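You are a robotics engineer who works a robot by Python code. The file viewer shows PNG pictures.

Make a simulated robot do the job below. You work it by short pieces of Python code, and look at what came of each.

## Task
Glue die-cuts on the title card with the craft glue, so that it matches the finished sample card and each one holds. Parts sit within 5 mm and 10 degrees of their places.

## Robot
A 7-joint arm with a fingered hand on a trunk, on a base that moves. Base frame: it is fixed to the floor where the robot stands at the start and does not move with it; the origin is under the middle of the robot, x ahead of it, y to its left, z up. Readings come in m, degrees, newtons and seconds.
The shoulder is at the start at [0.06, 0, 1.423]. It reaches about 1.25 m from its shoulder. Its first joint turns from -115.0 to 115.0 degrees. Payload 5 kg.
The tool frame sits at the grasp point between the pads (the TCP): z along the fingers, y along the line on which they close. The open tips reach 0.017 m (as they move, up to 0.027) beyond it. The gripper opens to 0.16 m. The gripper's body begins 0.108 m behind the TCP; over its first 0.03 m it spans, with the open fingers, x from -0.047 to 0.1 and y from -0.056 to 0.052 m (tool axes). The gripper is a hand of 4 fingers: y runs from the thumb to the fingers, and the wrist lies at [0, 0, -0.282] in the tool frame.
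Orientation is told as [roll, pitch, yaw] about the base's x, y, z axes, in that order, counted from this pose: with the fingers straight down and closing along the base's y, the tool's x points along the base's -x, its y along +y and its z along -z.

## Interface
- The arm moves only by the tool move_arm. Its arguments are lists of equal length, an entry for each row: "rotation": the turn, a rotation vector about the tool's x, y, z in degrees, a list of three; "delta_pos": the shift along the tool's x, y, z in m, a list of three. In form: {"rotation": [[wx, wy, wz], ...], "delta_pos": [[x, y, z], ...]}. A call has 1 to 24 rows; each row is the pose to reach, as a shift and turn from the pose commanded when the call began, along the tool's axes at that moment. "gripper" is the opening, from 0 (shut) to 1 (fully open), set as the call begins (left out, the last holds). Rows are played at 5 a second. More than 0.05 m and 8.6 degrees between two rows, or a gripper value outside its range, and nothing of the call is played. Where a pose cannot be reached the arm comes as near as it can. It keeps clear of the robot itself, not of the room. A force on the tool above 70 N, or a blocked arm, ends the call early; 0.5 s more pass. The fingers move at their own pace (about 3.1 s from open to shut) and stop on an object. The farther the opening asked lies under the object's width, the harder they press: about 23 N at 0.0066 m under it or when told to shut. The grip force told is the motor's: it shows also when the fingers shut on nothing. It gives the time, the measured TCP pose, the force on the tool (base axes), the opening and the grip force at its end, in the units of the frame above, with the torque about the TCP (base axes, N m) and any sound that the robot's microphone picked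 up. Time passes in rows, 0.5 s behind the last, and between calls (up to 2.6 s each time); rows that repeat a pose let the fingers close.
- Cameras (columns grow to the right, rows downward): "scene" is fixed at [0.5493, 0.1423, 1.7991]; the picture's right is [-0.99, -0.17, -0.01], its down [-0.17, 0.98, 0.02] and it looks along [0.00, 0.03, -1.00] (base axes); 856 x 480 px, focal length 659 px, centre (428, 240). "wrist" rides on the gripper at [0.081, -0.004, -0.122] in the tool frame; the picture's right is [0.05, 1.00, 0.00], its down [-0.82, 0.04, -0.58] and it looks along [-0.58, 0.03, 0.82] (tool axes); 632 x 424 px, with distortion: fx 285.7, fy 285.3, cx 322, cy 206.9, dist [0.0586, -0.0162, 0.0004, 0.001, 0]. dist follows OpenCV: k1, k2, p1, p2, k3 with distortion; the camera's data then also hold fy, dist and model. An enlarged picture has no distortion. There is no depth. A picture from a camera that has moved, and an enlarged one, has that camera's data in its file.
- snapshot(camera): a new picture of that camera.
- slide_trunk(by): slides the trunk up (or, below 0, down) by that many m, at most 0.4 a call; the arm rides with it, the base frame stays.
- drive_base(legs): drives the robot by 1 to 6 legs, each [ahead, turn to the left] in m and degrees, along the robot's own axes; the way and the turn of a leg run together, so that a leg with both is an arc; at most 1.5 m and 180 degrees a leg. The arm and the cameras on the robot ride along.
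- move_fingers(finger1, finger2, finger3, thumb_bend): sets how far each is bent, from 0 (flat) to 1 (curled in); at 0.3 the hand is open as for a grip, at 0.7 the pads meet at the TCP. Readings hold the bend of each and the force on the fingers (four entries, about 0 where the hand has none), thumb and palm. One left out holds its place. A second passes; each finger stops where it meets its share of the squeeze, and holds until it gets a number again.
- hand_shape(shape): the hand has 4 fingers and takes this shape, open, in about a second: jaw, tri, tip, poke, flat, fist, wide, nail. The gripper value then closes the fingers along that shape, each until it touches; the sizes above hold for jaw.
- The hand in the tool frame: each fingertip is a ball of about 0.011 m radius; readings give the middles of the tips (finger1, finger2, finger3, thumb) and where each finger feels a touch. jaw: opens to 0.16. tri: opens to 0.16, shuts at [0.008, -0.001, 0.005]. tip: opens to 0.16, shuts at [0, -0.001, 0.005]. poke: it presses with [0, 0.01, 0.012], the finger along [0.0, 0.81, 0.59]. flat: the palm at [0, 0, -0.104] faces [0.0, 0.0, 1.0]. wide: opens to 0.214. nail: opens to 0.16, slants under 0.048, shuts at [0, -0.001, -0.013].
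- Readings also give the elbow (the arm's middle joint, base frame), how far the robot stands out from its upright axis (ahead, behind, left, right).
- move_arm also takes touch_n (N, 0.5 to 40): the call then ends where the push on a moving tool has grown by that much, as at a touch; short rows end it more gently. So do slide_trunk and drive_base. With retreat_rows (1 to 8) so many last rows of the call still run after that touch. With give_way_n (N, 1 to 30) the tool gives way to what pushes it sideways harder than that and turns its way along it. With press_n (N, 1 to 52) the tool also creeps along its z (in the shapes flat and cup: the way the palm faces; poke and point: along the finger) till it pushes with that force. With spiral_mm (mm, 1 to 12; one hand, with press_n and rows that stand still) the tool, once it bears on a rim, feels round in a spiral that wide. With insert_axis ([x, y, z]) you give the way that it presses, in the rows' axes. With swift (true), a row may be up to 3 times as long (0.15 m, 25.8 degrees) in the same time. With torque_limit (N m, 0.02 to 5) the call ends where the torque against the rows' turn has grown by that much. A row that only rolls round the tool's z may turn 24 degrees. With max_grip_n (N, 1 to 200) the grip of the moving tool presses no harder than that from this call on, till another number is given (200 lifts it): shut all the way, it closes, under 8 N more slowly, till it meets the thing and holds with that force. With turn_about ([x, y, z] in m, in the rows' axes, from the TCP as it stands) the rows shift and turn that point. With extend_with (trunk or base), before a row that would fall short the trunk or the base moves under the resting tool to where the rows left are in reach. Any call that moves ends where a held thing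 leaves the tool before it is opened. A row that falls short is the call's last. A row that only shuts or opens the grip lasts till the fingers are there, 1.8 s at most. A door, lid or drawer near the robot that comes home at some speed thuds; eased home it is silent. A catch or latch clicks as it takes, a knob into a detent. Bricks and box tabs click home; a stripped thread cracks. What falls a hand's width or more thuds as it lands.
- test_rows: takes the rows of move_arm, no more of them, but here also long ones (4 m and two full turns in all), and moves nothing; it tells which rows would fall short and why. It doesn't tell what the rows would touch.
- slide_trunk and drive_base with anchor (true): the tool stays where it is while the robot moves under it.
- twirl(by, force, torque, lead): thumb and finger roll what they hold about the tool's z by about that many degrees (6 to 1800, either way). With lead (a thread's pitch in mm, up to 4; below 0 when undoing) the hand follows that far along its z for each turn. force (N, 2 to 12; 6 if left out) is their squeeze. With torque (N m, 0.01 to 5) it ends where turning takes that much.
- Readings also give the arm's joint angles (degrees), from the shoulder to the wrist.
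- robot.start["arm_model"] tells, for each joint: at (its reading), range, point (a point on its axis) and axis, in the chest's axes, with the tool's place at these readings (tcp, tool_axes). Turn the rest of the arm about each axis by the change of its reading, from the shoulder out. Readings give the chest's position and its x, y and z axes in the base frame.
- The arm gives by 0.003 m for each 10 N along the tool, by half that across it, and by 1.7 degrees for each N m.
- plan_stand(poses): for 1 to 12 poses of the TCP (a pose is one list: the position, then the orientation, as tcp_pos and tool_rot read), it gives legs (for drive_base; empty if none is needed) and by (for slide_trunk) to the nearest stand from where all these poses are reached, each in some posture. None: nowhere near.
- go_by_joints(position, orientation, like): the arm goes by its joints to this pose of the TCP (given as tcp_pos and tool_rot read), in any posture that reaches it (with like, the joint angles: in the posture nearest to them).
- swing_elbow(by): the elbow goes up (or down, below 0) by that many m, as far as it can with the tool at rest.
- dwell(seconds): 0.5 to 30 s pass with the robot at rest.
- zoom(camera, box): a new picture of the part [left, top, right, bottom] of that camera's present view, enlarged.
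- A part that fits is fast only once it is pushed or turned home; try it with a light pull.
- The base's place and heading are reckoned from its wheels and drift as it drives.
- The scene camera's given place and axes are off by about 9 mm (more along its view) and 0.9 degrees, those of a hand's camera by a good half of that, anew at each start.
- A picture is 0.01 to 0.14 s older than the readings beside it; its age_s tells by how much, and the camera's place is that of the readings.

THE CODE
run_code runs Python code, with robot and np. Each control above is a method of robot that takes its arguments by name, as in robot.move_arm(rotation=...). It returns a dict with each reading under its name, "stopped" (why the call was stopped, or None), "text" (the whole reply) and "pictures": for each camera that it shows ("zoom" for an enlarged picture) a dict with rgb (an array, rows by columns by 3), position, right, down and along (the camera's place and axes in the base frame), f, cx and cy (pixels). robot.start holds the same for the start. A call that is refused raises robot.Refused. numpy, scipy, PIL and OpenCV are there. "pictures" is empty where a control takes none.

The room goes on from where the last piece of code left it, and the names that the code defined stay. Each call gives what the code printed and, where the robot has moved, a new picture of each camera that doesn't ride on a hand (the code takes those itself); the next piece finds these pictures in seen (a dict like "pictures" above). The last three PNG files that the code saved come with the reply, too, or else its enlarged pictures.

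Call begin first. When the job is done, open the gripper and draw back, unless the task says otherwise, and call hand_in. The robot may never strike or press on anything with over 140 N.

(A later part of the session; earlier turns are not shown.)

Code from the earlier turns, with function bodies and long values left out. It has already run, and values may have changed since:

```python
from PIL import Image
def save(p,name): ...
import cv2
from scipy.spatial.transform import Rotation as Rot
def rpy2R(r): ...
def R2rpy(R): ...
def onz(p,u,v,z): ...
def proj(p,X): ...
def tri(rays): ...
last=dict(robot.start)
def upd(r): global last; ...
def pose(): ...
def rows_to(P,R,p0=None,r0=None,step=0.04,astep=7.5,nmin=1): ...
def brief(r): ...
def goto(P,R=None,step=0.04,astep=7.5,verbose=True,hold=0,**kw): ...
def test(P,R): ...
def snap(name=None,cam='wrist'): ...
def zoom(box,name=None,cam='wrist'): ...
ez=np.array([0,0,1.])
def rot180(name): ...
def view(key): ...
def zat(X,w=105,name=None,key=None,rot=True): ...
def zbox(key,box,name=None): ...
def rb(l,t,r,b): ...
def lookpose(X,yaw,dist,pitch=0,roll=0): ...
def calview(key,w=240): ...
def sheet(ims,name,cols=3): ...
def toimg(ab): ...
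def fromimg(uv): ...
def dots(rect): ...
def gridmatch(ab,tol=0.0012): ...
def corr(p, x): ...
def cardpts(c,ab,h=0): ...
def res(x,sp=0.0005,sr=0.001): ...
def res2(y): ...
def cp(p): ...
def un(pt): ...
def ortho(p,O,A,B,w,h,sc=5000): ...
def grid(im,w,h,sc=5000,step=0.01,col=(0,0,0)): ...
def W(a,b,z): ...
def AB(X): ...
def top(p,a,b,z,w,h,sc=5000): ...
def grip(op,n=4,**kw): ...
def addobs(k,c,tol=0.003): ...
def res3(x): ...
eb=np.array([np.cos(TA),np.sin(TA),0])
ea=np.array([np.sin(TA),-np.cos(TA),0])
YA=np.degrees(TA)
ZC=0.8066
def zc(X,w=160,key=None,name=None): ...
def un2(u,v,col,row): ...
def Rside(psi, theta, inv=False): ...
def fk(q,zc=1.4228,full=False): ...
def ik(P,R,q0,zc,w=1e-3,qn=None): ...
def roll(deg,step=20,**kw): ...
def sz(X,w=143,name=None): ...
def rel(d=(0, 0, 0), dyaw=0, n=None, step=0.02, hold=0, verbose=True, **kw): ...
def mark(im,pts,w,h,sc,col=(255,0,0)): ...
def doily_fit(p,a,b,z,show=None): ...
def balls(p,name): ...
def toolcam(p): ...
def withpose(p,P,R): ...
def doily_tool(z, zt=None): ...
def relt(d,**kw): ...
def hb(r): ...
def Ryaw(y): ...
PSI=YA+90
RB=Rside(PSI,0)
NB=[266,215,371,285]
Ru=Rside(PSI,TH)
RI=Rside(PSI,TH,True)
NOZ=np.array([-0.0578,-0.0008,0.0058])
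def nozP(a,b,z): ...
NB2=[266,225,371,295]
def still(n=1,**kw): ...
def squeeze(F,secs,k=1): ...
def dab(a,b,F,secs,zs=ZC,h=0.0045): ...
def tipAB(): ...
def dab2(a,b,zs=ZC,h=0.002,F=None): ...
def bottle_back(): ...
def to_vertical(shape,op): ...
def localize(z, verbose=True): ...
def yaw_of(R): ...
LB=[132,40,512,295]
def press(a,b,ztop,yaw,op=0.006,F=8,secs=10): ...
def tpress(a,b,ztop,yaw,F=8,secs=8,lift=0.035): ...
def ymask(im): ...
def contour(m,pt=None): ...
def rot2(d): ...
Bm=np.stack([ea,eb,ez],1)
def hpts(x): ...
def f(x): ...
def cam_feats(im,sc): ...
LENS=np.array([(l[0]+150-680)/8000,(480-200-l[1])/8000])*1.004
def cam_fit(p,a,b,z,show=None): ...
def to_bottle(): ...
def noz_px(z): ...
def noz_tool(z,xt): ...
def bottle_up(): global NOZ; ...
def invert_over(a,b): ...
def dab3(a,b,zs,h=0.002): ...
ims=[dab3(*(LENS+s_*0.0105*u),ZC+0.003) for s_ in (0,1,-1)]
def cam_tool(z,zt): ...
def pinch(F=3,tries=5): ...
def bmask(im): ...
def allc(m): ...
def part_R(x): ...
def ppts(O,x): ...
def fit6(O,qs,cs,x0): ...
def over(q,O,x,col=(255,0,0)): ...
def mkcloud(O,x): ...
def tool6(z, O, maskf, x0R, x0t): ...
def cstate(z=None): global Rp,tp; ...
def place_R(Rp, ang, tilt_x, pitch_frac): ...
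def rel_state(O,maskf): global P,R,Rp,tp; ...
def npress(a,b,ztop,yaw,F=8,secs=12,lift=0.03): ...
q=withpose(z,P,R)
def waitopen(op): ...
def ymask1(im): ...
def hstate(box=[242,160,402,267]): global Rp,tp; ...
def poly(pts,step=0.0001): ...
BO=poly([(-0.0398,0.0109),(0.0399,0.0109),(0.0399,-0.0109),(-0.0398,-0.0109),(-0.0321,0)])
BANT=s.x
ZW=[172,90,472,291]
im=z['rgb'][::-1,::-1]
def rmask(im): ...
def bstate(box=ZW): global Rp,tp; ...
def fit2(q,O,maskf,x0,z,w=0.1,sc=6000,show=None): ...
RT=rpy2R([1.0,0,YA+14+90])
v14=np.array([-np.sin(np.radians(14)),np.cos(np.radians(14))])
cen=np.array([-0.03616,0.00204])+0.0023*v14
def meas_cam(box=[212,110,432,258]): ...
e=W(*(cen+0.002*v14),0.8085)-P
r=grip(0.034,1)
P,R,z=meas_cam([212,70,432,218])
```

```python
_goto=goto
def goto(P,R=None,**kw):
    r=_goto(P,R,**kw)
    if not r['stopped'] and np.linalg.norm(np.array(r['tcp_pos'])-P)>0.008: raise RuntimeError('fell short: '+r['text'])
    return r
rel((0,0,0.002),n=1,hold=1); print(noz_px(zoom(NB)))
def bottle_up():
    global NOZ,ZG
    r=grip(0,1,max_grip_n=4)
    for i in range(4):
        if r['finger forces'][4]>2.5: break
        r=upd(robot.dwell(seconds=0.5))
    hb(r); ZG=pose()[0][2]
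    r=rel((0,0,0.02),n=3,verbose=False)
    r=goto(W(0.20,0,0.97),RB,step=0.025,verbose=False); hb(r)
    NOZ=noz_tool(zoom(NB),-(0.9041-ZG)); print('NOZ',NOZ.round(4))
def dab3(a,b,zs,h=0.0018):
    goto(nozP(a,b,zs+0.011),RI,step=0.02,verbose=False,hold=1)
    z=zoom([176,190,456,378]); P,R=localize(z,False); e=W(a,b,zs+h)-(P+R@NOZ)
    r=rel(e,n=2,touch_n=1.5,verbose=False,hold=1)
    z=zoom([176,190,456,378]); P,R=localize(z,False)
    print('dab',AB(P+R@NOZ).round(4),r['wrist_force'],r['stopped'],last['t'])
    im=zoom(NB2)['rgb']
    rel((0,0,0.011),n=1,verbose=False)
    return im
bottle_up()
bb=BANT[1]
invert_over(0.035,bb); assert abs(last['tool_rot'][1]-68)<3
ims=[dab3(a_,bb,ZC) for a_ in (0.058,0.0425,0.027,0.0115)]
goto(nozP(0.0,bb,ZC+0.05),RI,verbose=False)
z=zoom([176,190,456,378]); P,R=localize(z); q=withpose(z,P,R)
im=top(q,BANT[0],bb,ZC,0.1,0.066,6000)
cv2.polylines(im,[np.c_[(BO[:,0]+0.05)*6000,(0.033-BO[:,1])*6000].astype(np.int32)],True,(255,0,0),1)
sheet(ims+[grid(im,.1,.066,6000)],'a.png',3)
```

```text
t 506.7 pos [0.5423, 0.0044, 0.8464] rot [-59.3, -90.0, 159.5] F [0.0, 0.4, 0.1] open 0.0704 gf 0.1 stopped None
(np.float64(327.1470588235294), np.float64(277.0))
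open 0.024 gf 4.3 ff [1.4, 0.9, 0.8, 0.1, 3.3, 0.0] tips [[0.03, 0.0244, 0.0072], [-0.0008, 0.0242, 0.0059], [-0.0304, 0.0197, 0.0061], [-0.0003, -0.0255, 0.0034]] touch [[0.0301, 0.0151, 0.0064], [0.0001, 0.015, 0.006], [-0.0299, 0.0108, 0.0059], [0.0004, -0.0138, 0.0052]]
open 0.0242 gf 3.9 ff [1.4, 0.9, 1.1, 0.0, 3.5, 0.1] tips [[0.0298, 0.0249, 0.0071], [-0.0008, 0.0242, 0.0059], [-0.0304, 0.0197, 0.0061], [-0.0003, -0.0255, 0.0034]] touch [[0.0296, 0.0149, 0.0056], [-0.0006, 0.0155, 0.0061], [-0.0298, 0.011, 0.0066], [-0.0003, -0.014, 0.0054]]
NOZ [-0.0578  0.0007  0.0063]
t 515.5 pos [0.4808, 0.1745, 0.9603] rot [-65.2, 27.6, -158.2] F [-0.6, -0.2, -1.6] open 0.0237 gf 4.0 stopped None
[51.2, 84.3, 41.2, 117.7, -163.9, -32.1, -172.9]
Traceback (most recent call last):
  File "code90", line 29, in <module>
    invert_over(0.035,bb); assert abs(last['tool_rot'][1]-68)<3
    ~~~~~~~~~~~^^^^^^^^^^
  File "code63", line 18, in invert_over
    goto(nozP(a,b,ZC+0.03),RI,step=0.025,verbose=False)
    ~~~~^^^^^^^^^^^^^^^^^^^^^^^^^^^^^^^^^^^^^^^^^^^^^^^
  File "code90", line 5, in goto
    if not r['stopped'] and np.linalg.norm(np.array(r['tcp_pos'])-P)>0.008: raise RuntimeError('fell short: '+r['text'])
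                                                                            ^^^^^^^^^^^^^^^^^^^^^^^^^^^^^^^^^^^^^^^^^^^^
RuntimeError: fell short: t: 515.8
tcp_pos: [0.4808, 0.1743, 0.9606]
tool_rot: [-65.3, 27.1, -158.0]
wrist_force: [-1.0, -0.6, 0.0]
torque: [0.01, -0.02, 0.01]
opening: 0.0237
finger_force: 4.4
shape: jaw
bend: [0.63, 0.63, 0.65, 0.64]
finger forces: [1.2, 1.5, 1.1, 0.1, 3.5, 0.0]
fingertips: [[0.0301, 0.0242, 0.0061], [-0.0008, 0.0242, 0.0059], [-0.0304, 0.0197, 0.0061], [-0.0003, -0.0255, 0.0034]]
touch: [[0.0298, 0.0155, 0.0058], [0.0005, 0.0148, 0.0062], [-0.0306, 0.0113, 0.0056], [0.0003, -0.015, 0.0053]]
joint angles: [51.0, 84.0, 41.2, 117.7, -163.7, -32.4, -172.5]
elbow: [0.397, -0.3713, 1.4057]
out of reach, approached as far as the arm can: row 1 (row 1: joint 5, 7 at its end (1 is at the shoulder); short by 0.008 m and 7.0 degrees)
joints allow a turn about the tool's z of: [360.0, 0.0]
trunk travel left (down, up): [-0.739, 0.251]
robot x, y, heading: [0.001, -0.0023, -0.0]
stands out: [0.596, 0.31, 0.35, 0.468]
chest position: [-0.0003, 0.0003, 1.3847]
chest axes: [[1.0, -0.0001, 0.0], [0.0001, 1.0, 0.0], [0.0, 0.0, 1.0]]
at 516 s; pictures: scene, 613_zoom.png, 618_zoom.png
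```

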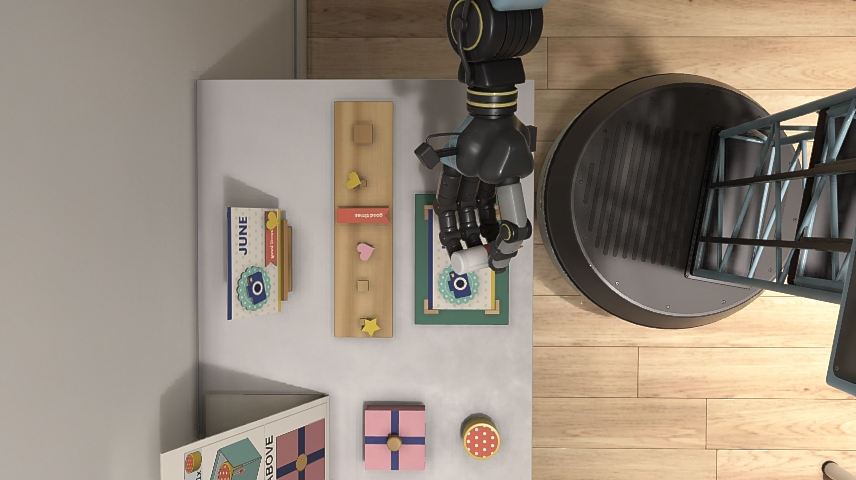

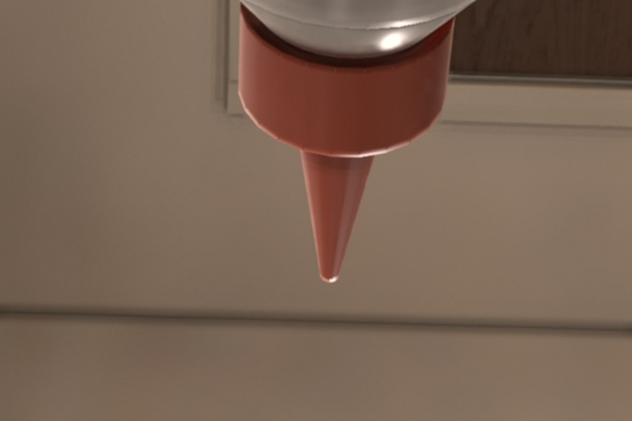

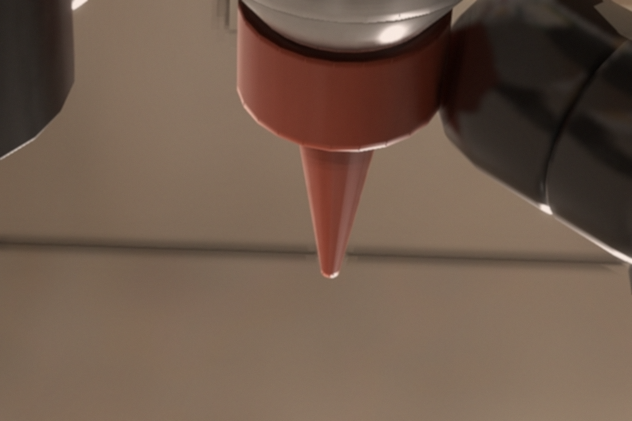

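```python
roll(110,step=18,max_grip_n=6)
Pq=W(0.02,-0.02,1.10)
goto(Pq,Ru,step=0.03); print(last['joint angles']); hb(last)
q,e=ik(Pq,Ru,[20,65,15,120,60,50,90],last['chest position'][2]); print(q.round(0),e)
r=upd(robot.go_by_joints(position=Pq.tolist(),orientation=R2rpy(Ru).tolist(),like=q.tolist())); brief(r); print(r['joint angles']); hb(r)
print(noz_tool(zoom(NB,'a.png'),NOZ[0]).round(4),NOZ)
```

```text
t 517.6 pos [0.4808, 0.1739, 0.9601] rot [-22.4, -66.2, 124.2] F [-0.4, 0.2, -0.5] open 0.0236 gf 5.7 stopped None
[32.4, 72.6, 22.4, 117.7, -127.3, -45.6, -93.1]
t 519.1 pos [0.4884, 0.1763, 1.0997] rot [-0.5, -67.7, 101.0] F [-0.1, -0.8, -0.8] open 0.0236 gf 6.3 stopped None
[31.7, 55.0, 24.3, 125.9, -124.8, -51.6, -76.9]
open 0.0236 gf 6.3 ff [2.1, 2.1, 1.9, 0.0, 6.1, 0.0] tips [[0.0301, 0.0242, 0.0061], [-0.0008, 0.0242, 0.0059], [-0.0304, 0.0197, 0.0061], [-0.0003, -0.0255, 0.0034]] touch [[0.0298, 0.0151, 0.0053], [0.0004, 0.0142, 0.0049], [-0.0299, 0.0118, 0.006], [-0.0005, -0.0143, 0.005]]
[ 24.  53.  16. 126.  61.  58.  98.] 1.527393666874284e-07
Traceback (most recent call last):
  File "code91", line 6, in <module>
    r=upd(robot.go_by_joints(position=Pq.tolist(),orientation=R2rpy(Ru).tolist(),like=q.tolist())); brief(r); print(r['joint angles']); hb(r)
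          ~~~~~~~~~~~~~~~~~~^^^^^^^^^^^^^^^^^^^^^^^^^^^^^^^^^^^^^^^^^^^^^^^^^^^^^^^^^^^^^^^^^^^^^
Refused: it found no way there; nothing moved
at 519 s; pictures: scene
```

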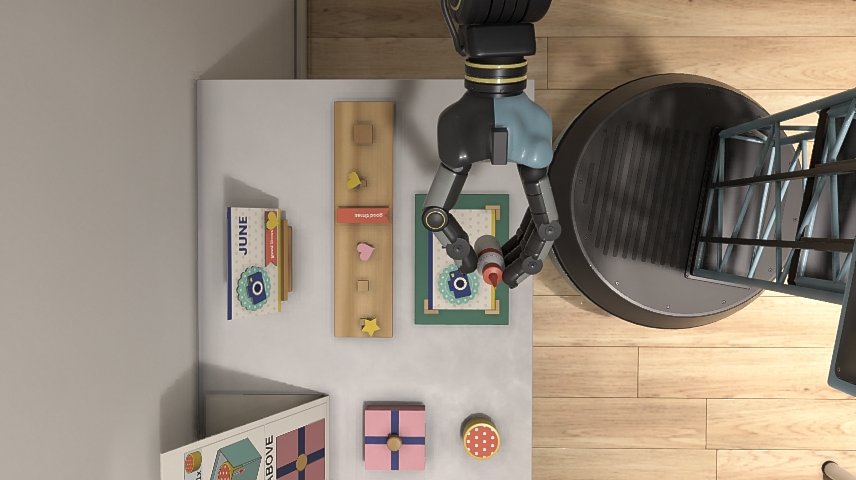

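```python
print(robot.test_rows(rotation=[[0,0,20*(i+1)] for i in range(9)],delta_pos=[[0,0,0]]*9)['text'].split('\n')[0])
P=nozP(0.035,bb,0.9); P[2]=0.98
goto(P,Ru,step=0.03,verbose=False,max_grip_n=4)
t=robot.test_rows(rotation=[[0,0,20*(i+1)] for i in range(9)],delta_pos=[[0,0,0]]*9)['text']; print(t.split('\n')[0])
if t.startswith('every'):
    roll(180,step=18)
    for a_ in (0.058,0.0): print(test(nozP(a_,bb,ZC+0.002),RI).split('\n')[0])
    goto(nozP(0.045,bb,ZC+0.03),RI,step=0.025); print(last['joint angles']); hb(last)
    print(noz_tool(zoom(NB,'a.png'),NOZ[0]).round(4),NOZ)
```

```text
every row is in reach
every row is in reach
t 522.9 pos [0.4764, 0.1726, 0.9808] rot [-0.7, 68.2, -80.9] F [0.0, 0.1, -0.7] open 0.0239 gf 4.1 stopped None
[7.8, 66.0, -2.7, 119.9, -106.5, -68.8, 83.5]
every row is in reach
every row is in reach
t 524.1 pos [0.481, 0.1632, 0.8929] rot [-0.2, 68.1, -80.1] F [0.5, 0.2, -0.7] open 0.0239 gf 4.5 stopped None
[8.7, 76.1, -2.5, 111.5, -106.4, -68.1, 81.4]
open 0.0239 gf 4.5 ff [1.5, 2.0, 1.3, 0.0, 4.8, 0.1] tips [[0.0296, 0.024, 0.0066], [-0.0008, 0.0242, 0.0059], [-0.0304, 0.0199, 0.0062], [-0.0003, -0.0255, 0.0034]] touch [[0.0297, 0.014, 0.006], [-0.0004, 0.0145, 0.0053], [-0.0295, 0.0106, 0.0068], [-0.0004, -0.0141, 0.0049]]
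[-0.0578  0.0026  0.0277] [-0.0578      0.00069104  0.0062937 ]
at 524 s; pictures: scene, a.png
```

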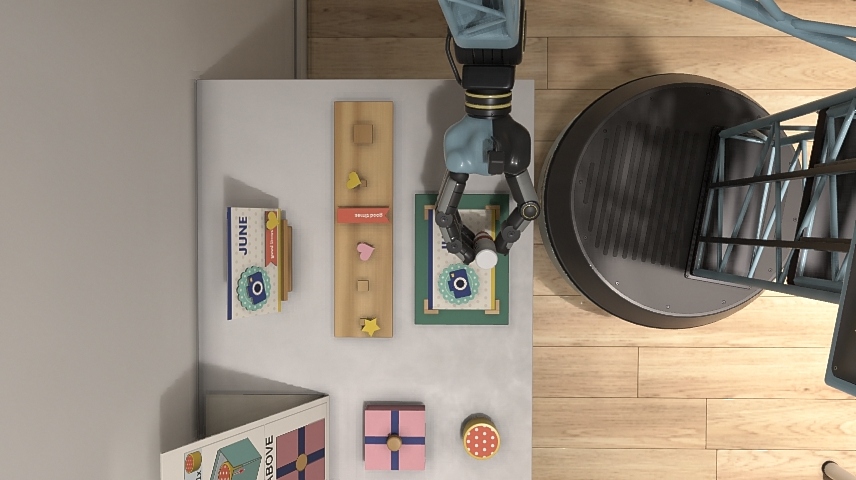

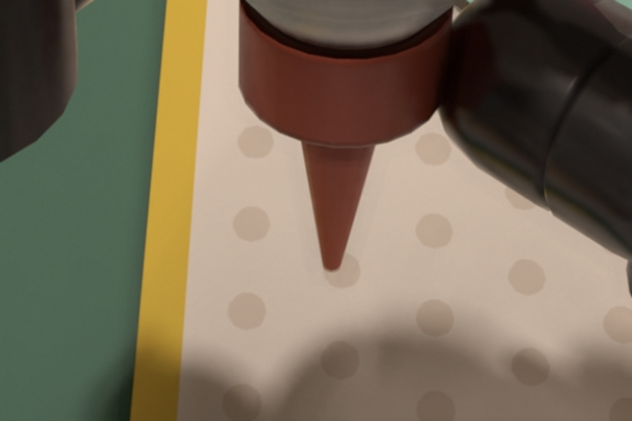

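```python
NOZ=np.array([-0.0574,0.0008,0.0068])
ims=[dab3(a_,bb,ZC) for a_ in (0.058,0.0425,0.027,0.0115)]
goto(nozP(0.0,bb,ZC+0.05),RI,verbose=False)
z=zoom([176,190,456,378]); P,R=localize(z); q=withpose(z,P,R)
im=top(q,BANT[0],bb,ZC,0.1,0.066,6000)
cv2.polylines(im,[np.c_[(BO[:,0]+0.05)*6000,(0.033-BO[:,1])*6000].astype(np.int32)],True,(255,0,0),1)
sheet(ims+[grid(im,.1,.066,6000)],'a.png',3)
```

```text
dab [ 0.0587 -0.029   0.8061] [0.0, -0.2, -1.2] None 525.9
dab [ 0.0431 -0.0298  0.8096] [1.0, 0.1, -1.0] None 528.2
dab [ 0.0259 -0.0286  0.8095] [-0.5, 0.2, 0.3] None 530.3
dab [ 0.0122 -0.0285  0.8103] [-0.6, -0.1, -0.6] None 532.4
loc n 21 d [-1.3  0.2 -1. ] [0.03 0.09 0.08]
at 534 s; pictures: scene, a.png
```

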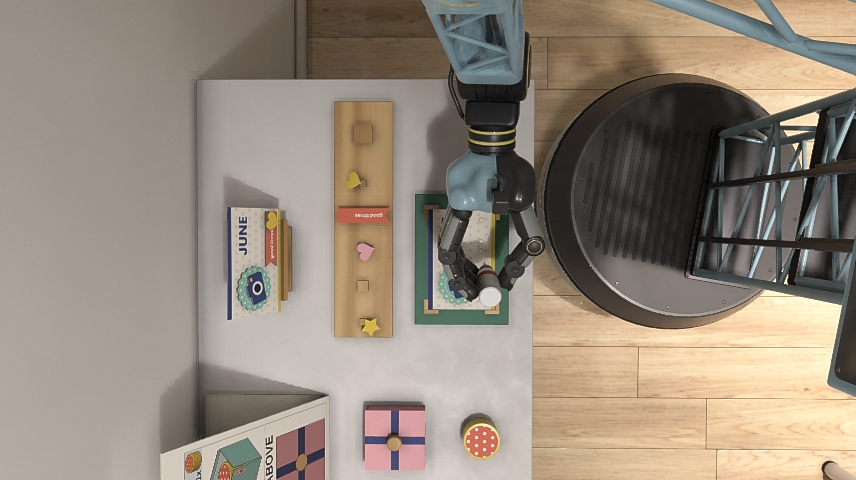

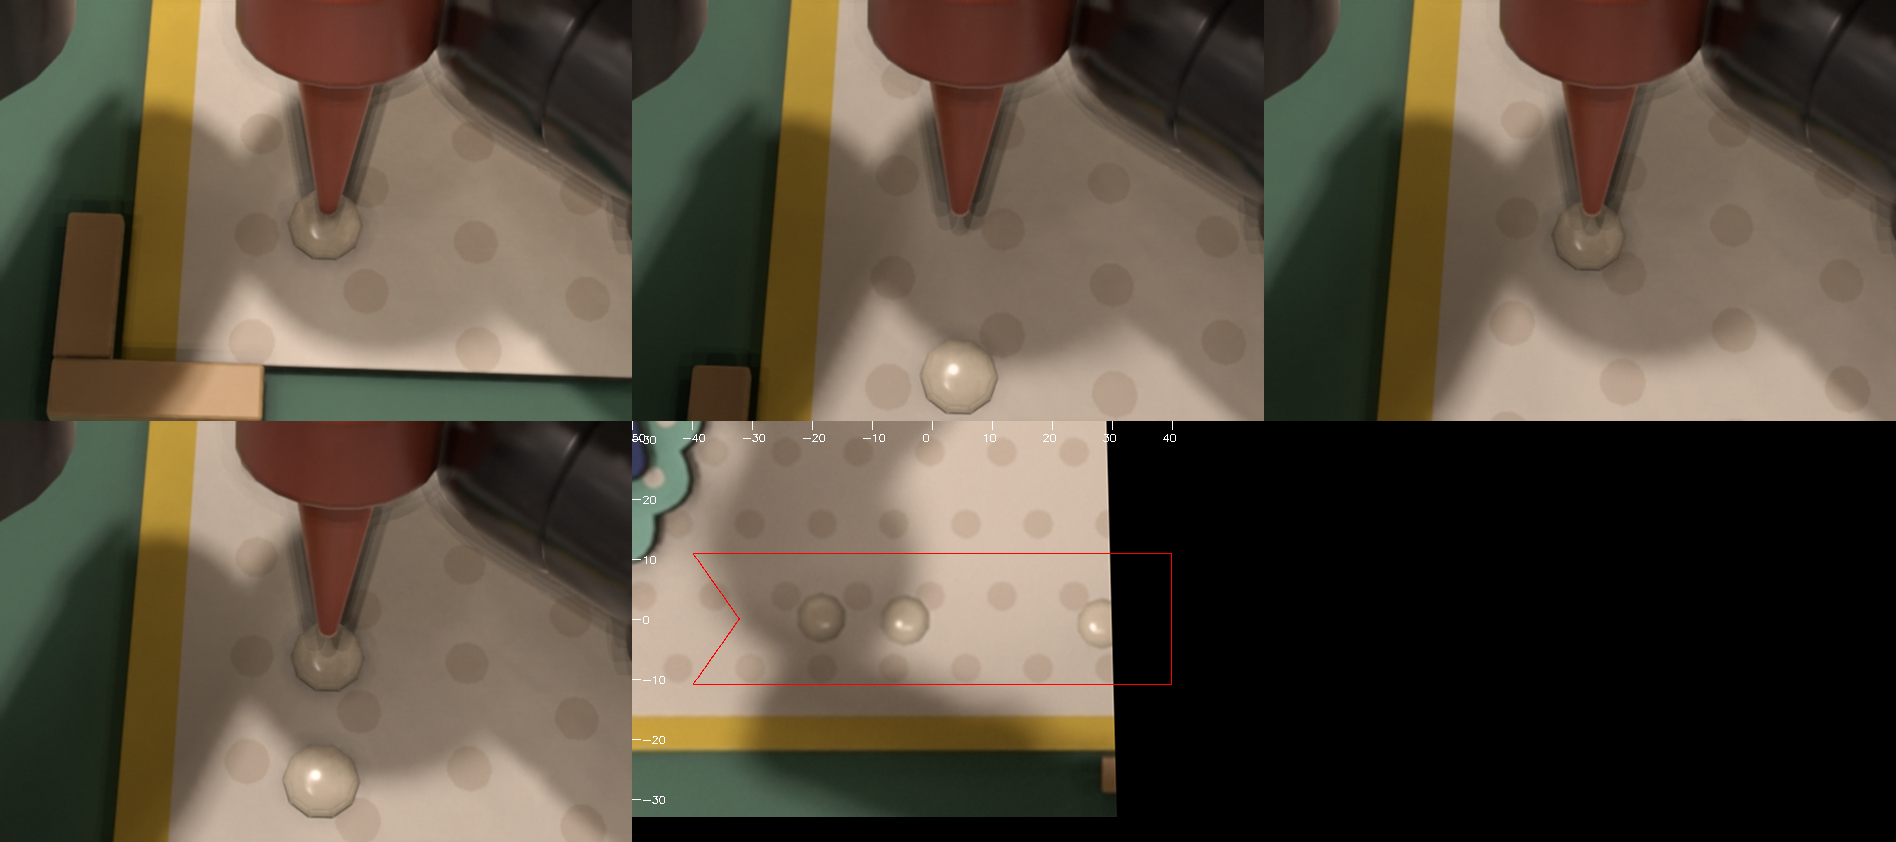

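```python
i1=dab3(0.0425,bb,ZC,h=0.0008)
P=nozP(0.035,bb,0.9); P[2]=0.96
goto(P,RI,step=0.045,verbose=False)
z=zoom([216,220,416,354]); P,R=pose(); q=cp(z)
im=top(q,BANT[0],bb,ZC,0.1,0.066,6000)
cv2.polylines(im,[np.c_[(BO[:,0]+0.05)*6000,(0.033-BO[:,1])*6000].astype(np.int32)],True,(255,0,0),1)
sheet([i1,grid(im,.1,.066,6000)],'a.png',2)
def upright_roll():
    for sg in ([-1,1] if last['joint angles'][6]>0 else [1,-1]):
        t=robot.test_rows(rotation=[[0,0,sg*20*(i+1)] for i in range(9)],delta_pos=[[0,0,0]]*9)['text']
        if t.startswith('every'): return roll(sg*180,step=20)
    raise RuntimeError(t)
def bottle_back():
    upright_roll()
    a_,b_=0.1907+0.006,0.0005
    goto(W(a_,b_,0.955),RB,step=0.045,verbose=False); print(last['joint angles'])
    goto(W(a_,b_,ZG+0.007),RB,step=0.035,verbose=False)
    r=goto(W(a_,b_,ZG-0.004),RB,step=0.0035,touch_n=2); hb(r)
    r=grip(0.07,1); hb(r)
    im=sz(W(0.2,0,0.85),143)['rgb']
    r=rel(0.075*ea+0.006*ez,n=3)
    return im
Image.fromarray(bottle_back()).save('b.png')
goto(W(0.28,0.0,1.0),Rside(PSI,30),step=0.045,astep=8.3); print(last['joint angles'])
print(test(W(0.15,0.08,0.98),[0,0,YA]))
```

```text
dab [ 0.0415 -0.0274  0.8072] [0.1, 0.2, -1.0] None 535.9
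t 539.6 pos [0.4788, 0.1759, 0.9583] rot [0.0, -67.9, 100.3] F [0.5, 0.5, -0.3] open 0.0235 gf 3.9 stopped None
[31.0, 72.0, 21.1, 118.1, -125.5, -46.5, -85.1]
[39.7, 83.9, 14.1, 91.6, -139.6, -84.2, -76.3]
t 543.5 pos [0.5407, 0.0058, 0.8459] rot [-149.6, -89.8, -110.6] F [1.1, -0.2, -0.6] open 0.0235 gf 4.2 stopped stopped in row 4: the force on the tool changed by as much as was asked; the commanded pose now lies on the row's line, as far along as the tool got
open 0.0235 gf 4.2 ff [1.0, 1.3, 0.9, 0.0, 3.5, 0.0] tips [[0.0295, 0.0245, 0.0074], [0.0007, 0.0233, 0.0058], [-0.0296, 0.0197, 0.0063], [-0.0003, -0.0255, 0.0034]] touch [[0.0304, 0.0132, 0.0062], [0.0, 0.0144, 0.0054], [-0.0298, 0.0101, 0.006], [0.0007, -0.0145, 0.0053]]
open 0.0694 gf 0.0 ff [0.1, 0.1, 0.0, 0.0, 0.0, 0.0] tips [[0.0303, 0.045, 0.0069], [-0.0005, 0.0463, 0.006], [-0.0304, 0.0451, 0.0065], [0.0001, -0.0468, 0.0043]] touch None
t 546.3 pos [0.5536, -0.0695, 0.8537] rot [-147.9, -89.9, -112.3] F [-0.8, 0.3, -0.5] open 0.0695 gf 0.0 stopped None
t 547.8 pos [0.5525, -0.0776, 0.9998] rot [-0.3, -59.8, 100.4] F [0.2, -0.2, -1.2] open 0.0696 gf 0.1 stopped None
[37.7, 63.4, 8.7, 102.5, -142.9, -65.4, -72.9]
every row is in reach
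fingertips at the last pose, as now bent (base frame): [[0.572, 0.103, 0.973], [0.601, 0.11, 0.974], [0.631, 0.114, 0.973], [0.618, 0.018, 0.976]]
at 548 s; pictures: scene, a.png, b.png
```

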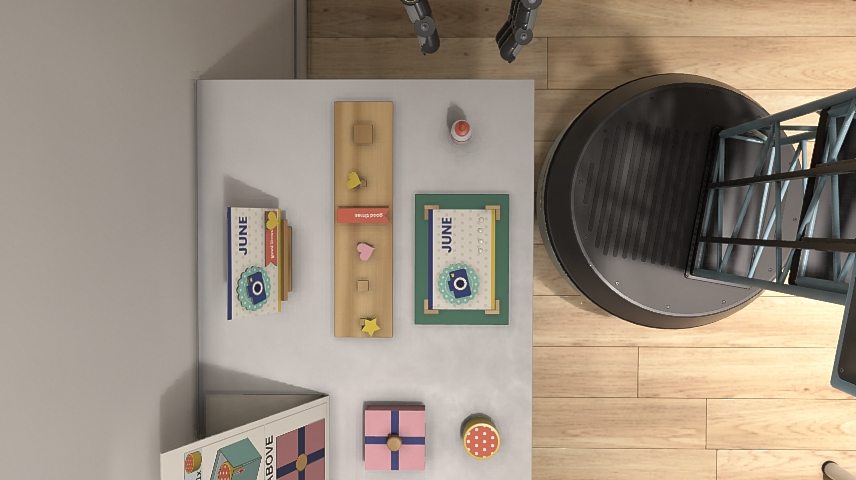

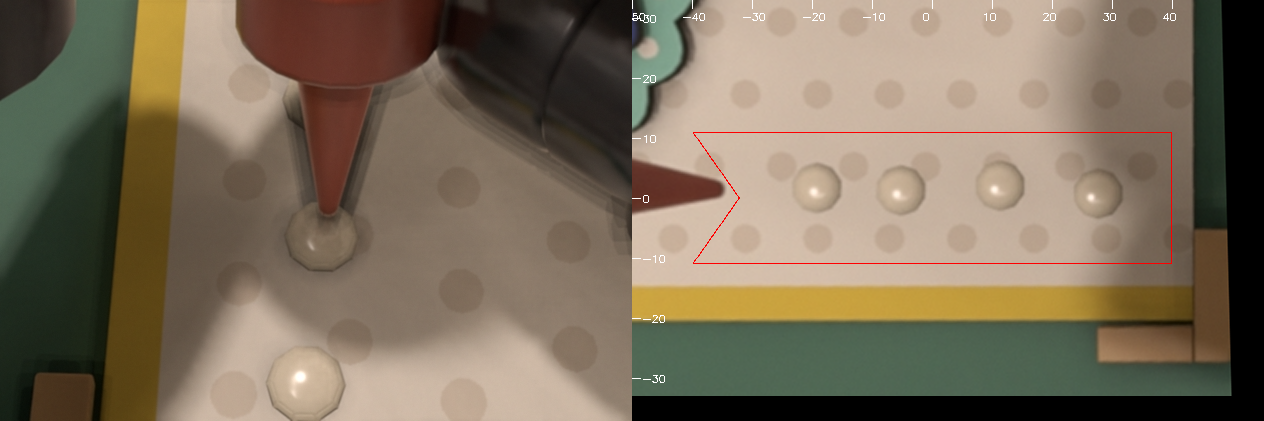

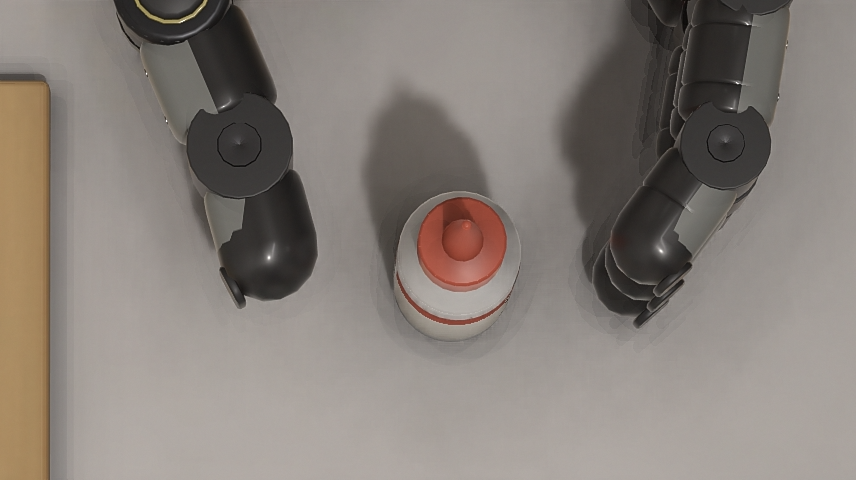

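```python
BA,BB=0.1907,0.003
goto(W(0.13,0.10,0.99),[0,0,YA],astep=8.3,step=0.045); print(last['joint angles'])
upd(robot.hand_shape(shape='nail'))
RBN=rpy2R([3.8,0,YA+0.5]); OP=0.024
goto(W(0.066,0.136,0.87),RBN,gripper=OP/0.16,verbose=False); waitopen(OP); print(last['joint angles'])
goto(W(0.066,0.136,0.824),RBN,step=0.016,hold=1)
P,R=pose(); BX=np.r_[0.0668,0.1485,0.8185,0,0,np.radians(90.5)]
Rp,tp=R.T@Bm@part_R(BX),R.T@(W(*BX[:3])-P); bstate()
# height from fit (it reads about 1.6 mm high) and from the TCP reading
dz=-0.5*((tp[2]+0.0016+0.0058)+(P[2]-0.8127)); print(dz)
r=rel(R@[0,tp[1]+0.0012,0]+[0,0,dz],n=4,touch_n=2.5,hold=1); hb(r); tp=tp+[0,0,dz]; bstate()
if -0.0095<tp[2]<-0.006 and abs(tp[1]+0.0005)<0.002:
    ok=pinch(3); bstate()
    if ok: r=rel((0,0,0.012),n=4,hold=1); hb(r); bstate()
```

```text
t 551.2 pos [0.6256, 0.0861, 0.9899] rot [0.1, 0.0, 10.2] F [0.5, -0.1, 0.5] open 0.0696 gf 0.0 stopped None
[-26.4, 49.4, -21.5, 115.8, -135.0, -23.3, 49.2]
[-23.4, 62.4, -12.5, 105.1, -129.3, -19.4, 48.1]
t 557.1 pos [0.651, 0.1547, 0.8223] rot [3.9, 0.2, 10.5] F [0.0, -0.2, -0.3] open 0.0241 gf 0.0 stopped None
[-0.0099 -0.0012  0.002 ] u [-1.     0.003  0.026] n [-0.026  0.068 -0.997] 0.34 [0.0692 0.1472 0.8202]
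-0.009477480313324833
t 558.5 pos [0.6506, 0.1567, 0.8138] rot [3.9, 0.1, 10.5] F [0.0, -0.5, 0.5] open 0.0241 gf 0.0 stopped None
open 0.0241 gf 0.0 ff [0.1, 0.2, 0.0, 0.0, 0.0, 0.0] tips [[0.03, 0.1245, -0.0151], [0.0005, 0.0236, -0.011], [-0.0288, 0.1195, -0.0102], [0.0, -0.0252, -0.0138]] touch None
[-0.0088 -0.0018 -0.0084] u [-1.     0.002  0.029] n [-0.029  0.067 -0.997] 0.57 [0.0685 0.1461 0.8221]
open 0.0149 gf 3.2 ff [0.0, 2.5, 0.0, 0.1, 2.4, 0.0] tips [[0.0291, 0.1149, -0.0073], [0.0001, 0.0161, -0.0122], [-0.0296, 0.1188, -0.0088], [0.0001, -0.0209, -0.0126]] touch [None, [0.0024, 0.0086, -0.0032], None, [-0.0006, -0.012, -0.0051]]
[-0.0095 -0.0016 -0.0069] u [-1.     0.001  0.024] n [-0.024  0.066 -0.998] 0.51 [0.0681 0.1468 0.821 ]
t 561.0 pos [0.6494, 0.1572, 0.8256] rot [3.9, 0.1, 10.5] F [0.6, 0.1, -0.2] open 0.0133 gf 3.3 stopped None
open 0.0133 gf 3.3 ff [0.0, 1.2, 0.0, 0.1, 1.8, 0.0] tips [[0.0298, 0.11, -0.0049], [0.0001, 0.0153, -0.0118], [-0.03, 0.1114, -0.0037], [-0.0001, -0.0207, -0.015]] touch [None, [-0.0001, 0.0075, -0.0034], None, [-0.0003, -0.0128, -0.0045]]
[-0.0101 -0.0024 -0.0058] u [-1.     0.004  0.02 ] n [-0.019  0.08  -0.997] 0.43 [0.0682 0.1463 0.8312]
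at 561 s; pictures: scene, a.png
```

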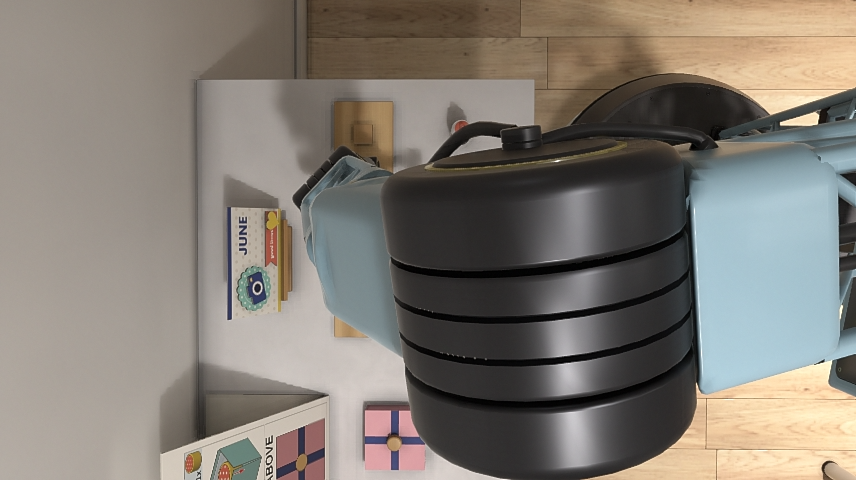

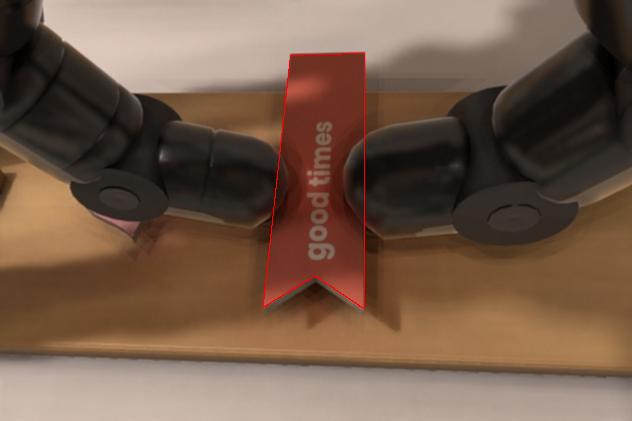

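```python
rel((0,0,0.035),n=3,verbose=False)
def unbias(tp,dz):
    c=toolcam(zoom(ZW))['position'] if False else np.array([0.0813,-0.0058,-0.1283])
    return tp+(tp-c)*dz/(tp[2]-c[2])
R_=rpy2R([3.6,0,0]); u=Bm.T@R_@Rp[:,0]
RP=Rot.from_euler('z',0-np.degrees(np.arctan2(u[1],u[0])),degrees=True).as_matrix()@R_; print(R2rpy(RP))
tg=W(BANT[0],BANT[1],0); Pt=tg-RP@unbias(tp,0.0016); Pt[2]=0.86
t=test(Pt,RP); print(t.split('\n')[0]); assert t.startswith('every')
goto(Pt,RP,step=0.022,astep=7,verbose=False)
Pt[2]=0.817
goto(Pt,RP,step=0.014,hold=1); hb(last); print(last['joint angles'])
def ban_card(ztool=-0.0042):
    global P,R
    z=zoom(LB,'b.png'); rot180('b.png'); P,R=localize(z); q=withpose(zoom(ZW),P,R)
    c=P+R@np.array([-0.011,-0.002,ztool]); x,e=fit2(q,BO,rmask,np.r_[AB(c)[:2],0.],c[2],show='a.png'); print('banner',x,e,'z top',c[2].round(4),'target',BANT.round(4)); return x
xb=ban_card()
```

```text
[  3.6          0.         -80.18152442]
every row is in reach
t 566.6 pos [0.4823, 0.1731, 0.8162] rot [3.5, -0.2, -80.3] F [-0.7, 0.2, 0.8] open 0.0087 gf 3.7 stopped None
open 0.0087 gf 3.7 ff [0.1, 1.5, 0.0, 0.0, 3.4, 0.1] tips [[0.0298, 0.11, -0.0049], [0.0003, 0.0126, -0.0112], [-0.03, 0.1114, -0.0037], [-0.0002, -0.0183, -0.0141]] touch [None, [-0.0009, 0.0059, -0.0018], None, [-0.0007, -0.015, -0.0024]]
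[8.6, 73.6, 30.7, 124.1, -121.0, 34.3, 115.2]
loc n 9 d [-1.1 -0.1  0.3] [-0.05 -0.02 -0.11]
banner [ 0.0312 -0.0321 -0.0171] 0.34 z top 0.8207 target [ 0.0326 -0.0289 -0.0437]
at 567 s; pictures: scene, b.png, a.png
```

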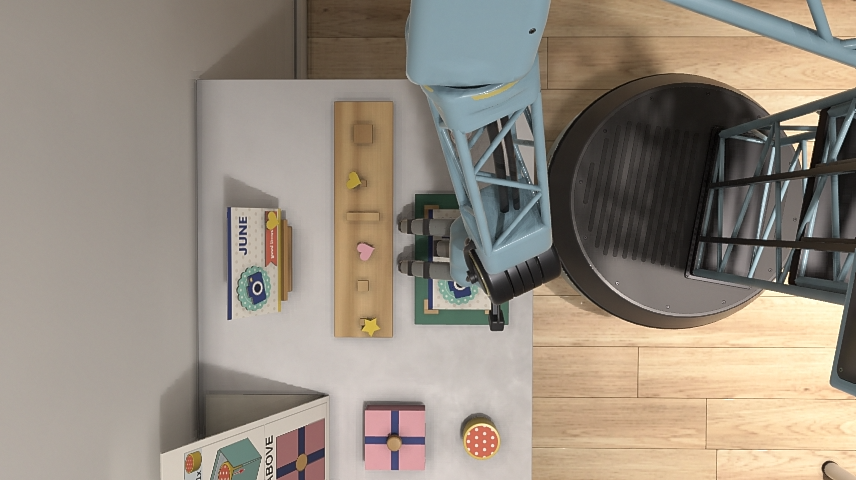

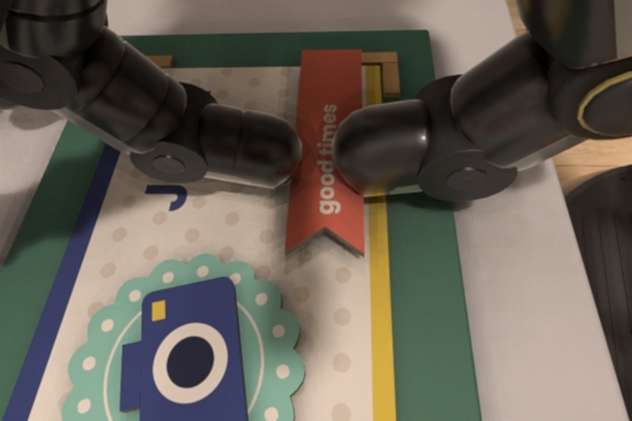

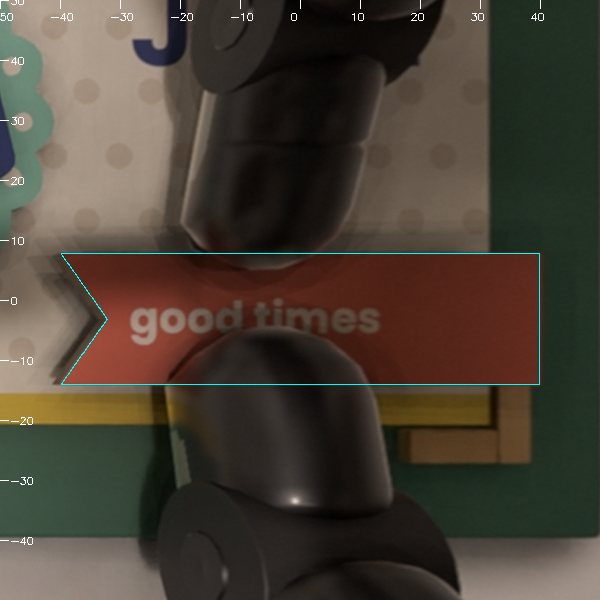

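```python
e=(BANT[0]-xb[0])*ea+(BANT[1]-xb[1])*eb; e[2]=0.8105-P[2]
r=rel(e,n=2); hb(r)
xb=ban_card()
e=(BANT[0]-xb[0])*ea+(BANT[1]-xb[1])*eb; e[2]=-0.0055
r=rel(e,n=4,touch_n=2); hb(r)
xb=ban_card()
if np.linalg.norm(xb[:2]-BANT[:2])<0.002:
    r=grip(0.03,1); hb(r)
    r=rel((0,0,0.02),n=4)
    z=zoom(LB,'b.png'); rot180('b.png'); P,R=localize(z); q=withpose(zoom([172,60,472,261]),P,R)
    print(fit2(q,BO,rmask,BANT.copy(),ZC+0.003,show='a.png'))
```

```text
t 567.5 pos [0.4851, 0.1729, 0.8093] rot [3.5, -0.1, -80.3] F [0.2, 0.4, 0.5] open 0.0072 gf 3.3 stopped None
open 0.0072 gf 3.3 ff [0.0, 1.9, 0.0, 0.0, 5.2, 0.0] tips [[0.0298, 0.11, -0.0049], [-0.0007, 0.0112, -0.0116], [-0.03, 0.1114, -0.0037], [0.0006, -0.0186, -0.0144]] touch [None, [0.0001, 0.005, -0.0017], None, [-0.0007, -0.0171, -0.0028]]
loc n 11 d [-0.1 -1.2  1.8] [-0.13 -0.04 -0.11]
banner [ 0.033  -0.0291 -0.2228] 0.38 z top 0.8152 target [ 0.0326 -0.0289 -0.0437]
t 568.9 pos [0.4849, 0.1735, 0.8063] rot [3.5, -0.2, -80.3] F [-1.1, 0.3, 1.1] open 0.0056 gf 3.2 stopped stopped in row 4: the force on the tool changed by as much as was asked; the commanded pose now lies on the row's line, as far along as the tool got
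open 0.0056 gf 3.2 ff [0.0, 1.9, 0.0, 0.1, 9.7, 0.0] tips [[0.0298, 0.11, -0.0049], [-0.0007, 0.0112, -0.0116], [-0.03, 0.1114, -0.0037], [-0.0004, -0.0166, -0.0134]] touch [None, [-0.0001, 0.0038, -0.0026], None, [0.0002, -0.017, -0.0039]]
loc n 15 d [-0.4 -0.8  0.1] [-0.08 -0.03 -0.09]
banner [ 0.0325 -0.0303 -0.3093] 0.34 z top 0.8106 target [ 0.0326 -0.0289 -0.0437]
open 0.0312 gf 0.2 ff [0.0, 0.0, 0.1, 0.1, 9.2, 0.1] tips [[0.0296, 0.123, -0.0133], [0.0008, 0.0264, -0.011], [-0.0295, 0.1242, -0.0145], [0.0003, -0.03, -0.0139]] touch [None, None, None, [0.0001, -0.0288, -0.0041]]
t 571.7 pos [0.4857, 0.1733, 0.8262] rot [3.8, -0.2, -80.3] F [-0.1, -0.9, 0.2] open 0.0297 gf 0.1 stopped None
loc n 17 d [-0.2 -0.8  0.2] [-0.1   0.02  0.  ]
(array([ 0.0425, -0.0298,  0.3943]), np.float64(4.96))
at 572 s; pictures: scene, b.png, a.png
```

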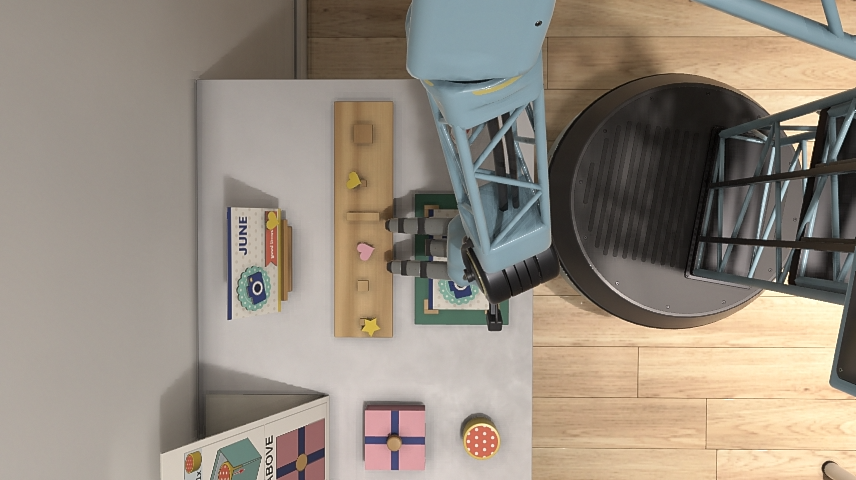

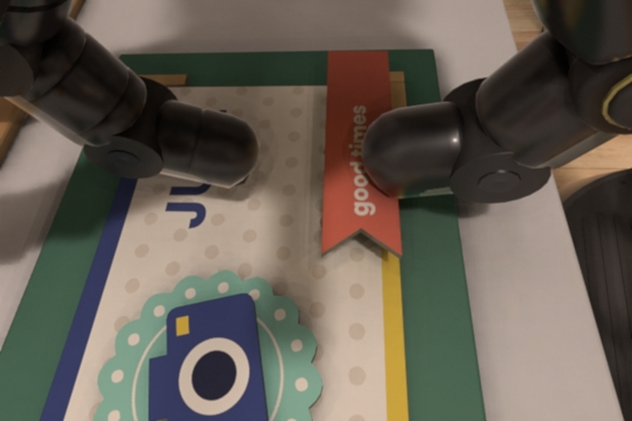

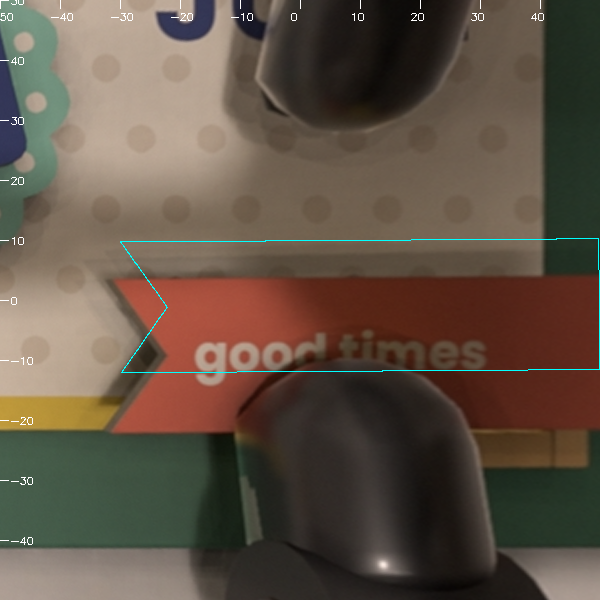

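```python
RF=rpy2R([0,0,YA-90])
goto(W(0.02,0.01,0.865),RF,step=0.025,verbose=False); hb(last)
z=zoom([130,20,510,275],'b.png'); rot180('b.png')
goto(W(-0.165,0.045,0.86),RF,step=0.035,gripper=0.11/0.16); waitopen(0.11); hb(last)
snap('a.png'); rot180('a.png'); print(last['joint angles'])
```

```text
open 0.0295 gf 0.0 ff [0.1, 0.0, 0.1, 0.1, 8.3, 0.0] tips [[0.0302, 0.1218, -0.0136], [0.0008, 0.0264, -0.011], [-0.0295, 0.1242, -0.0145], [0.0, -0.0277, -0.0131]] touch [None, None, None, [0.0004, -0.0258, -0.0028]]
t 575.2 pos [0.5191, 0.3672, 0.8598] rot [-0.5, -0.4, -79.9] F [-0.5, 0.0, -1.1] open 0.107 gf 0.0 stopped None
open 0.1105 gf 0.0 ff [0.1, 0.0, 0.1, 0.1, 2.4, 0.0] tips [[0.0302, 0.1218, -0.0136], [-0.0001, 0.0639, 0.0063], [-0.0295, 0.1242, -0.0145], [0.0006, -0.0696, 0.0042]] touch [None, None, None, [0.0, -0.0778, 0.0087]]
[-8.6, 71.4, 36.6, 107.2, -81.3, 35.0, 91.5]
at 576 s; pictures: scene, b.png, a.png
```

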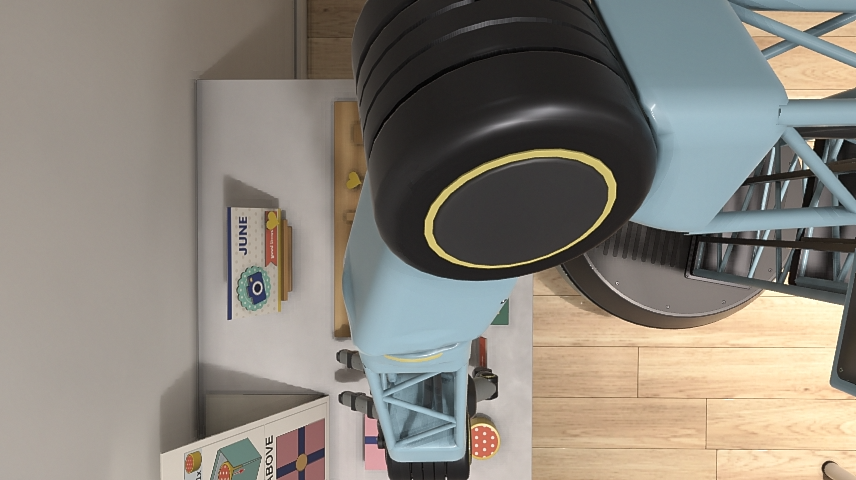

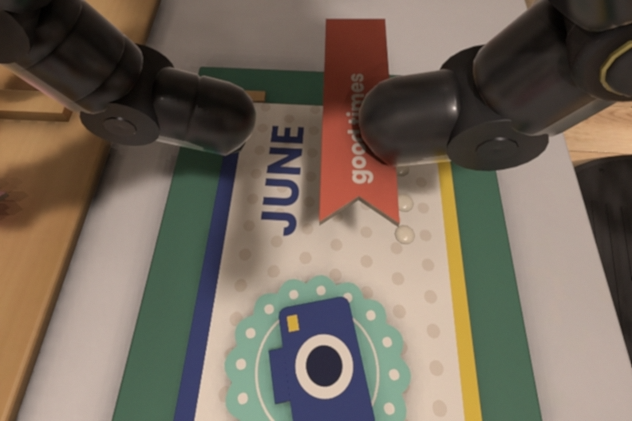

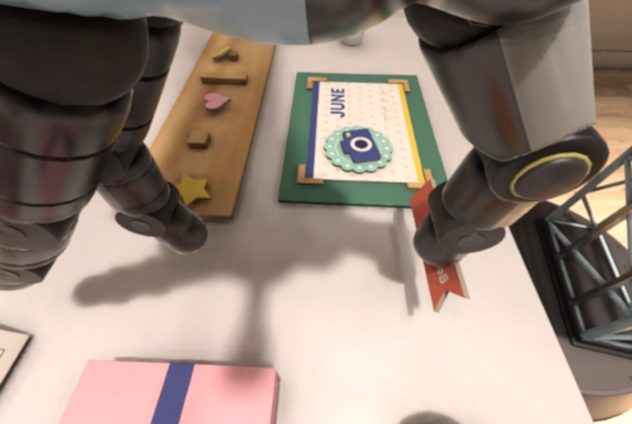

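```python
P,R=pose(); d0=P[2]-0.831
dps=[[0,0,d0*k/3] for k in (1,2,3)]
for an in (55,45,35,27,20):
    dps.append([0,-0.022*(np.cos(np.radians(an))-np.cos(np.radians(65))),d0+0.022*(np.sin(np.radians(65))-np.sin(np.radians(an)))-0.0005])
r=upd(robot.move_arm(rotation=[[0,0,0]]*len(dps),delta_pos=dps,touch_n=8)); brief(r); hb(r)
snap('a.png'); rot180('a.png')
r=relt((0,-0.008,0),n=3,touch_n=8); hb(r)
snap('b.png'); rot180('b.png')
```

```text
t 578.5 pos [0.5062, 0.3662, 0.8183] rot [-0.3, -0.2, -79.9] F [0.9, -0.5, 1.0] open 0.11 gf 0.0 stopped None
open 0.11 gf 0.0 ff [0.0, 1.2, 0.0, 0.1, 1.0, 0.0] tips [[0.0302, 0.1218, -0.0136], [0.0002, 0.0657, 0.0057], [-0.0295, 0.1242, -0.0145], [0.0009, -0.0669, 0.0039]] touch [None, [0.003, 0.0698, 0.0182], None, [-0.0003, -0.0669, 0.0161]]
t 579.6 pos [0.4979, 0.3638, 0.8178] rot [-0.3, -0.2, -79.9] F [0.3, 0.2, 3.2] open 0.1105 gf 0.0 stopped None
open 0.1105 gf 0.0 ff [0.0, 1.7, 0.0, 0.0, 1.7, 0.0] tips [[0.0302, 0.1218, -0.0136], [-0.0002, 0.0674, 0.0058], [-0.0295, 0.1242, -0.0145], [0.0002, -0.0675, 0.0033]] touch [None, [0.0026, 0.0711, 0.0182], None, [0.0003, -0.0682, 0.0164]]
at 580 s; pictures: scene, a.png, b.png
```

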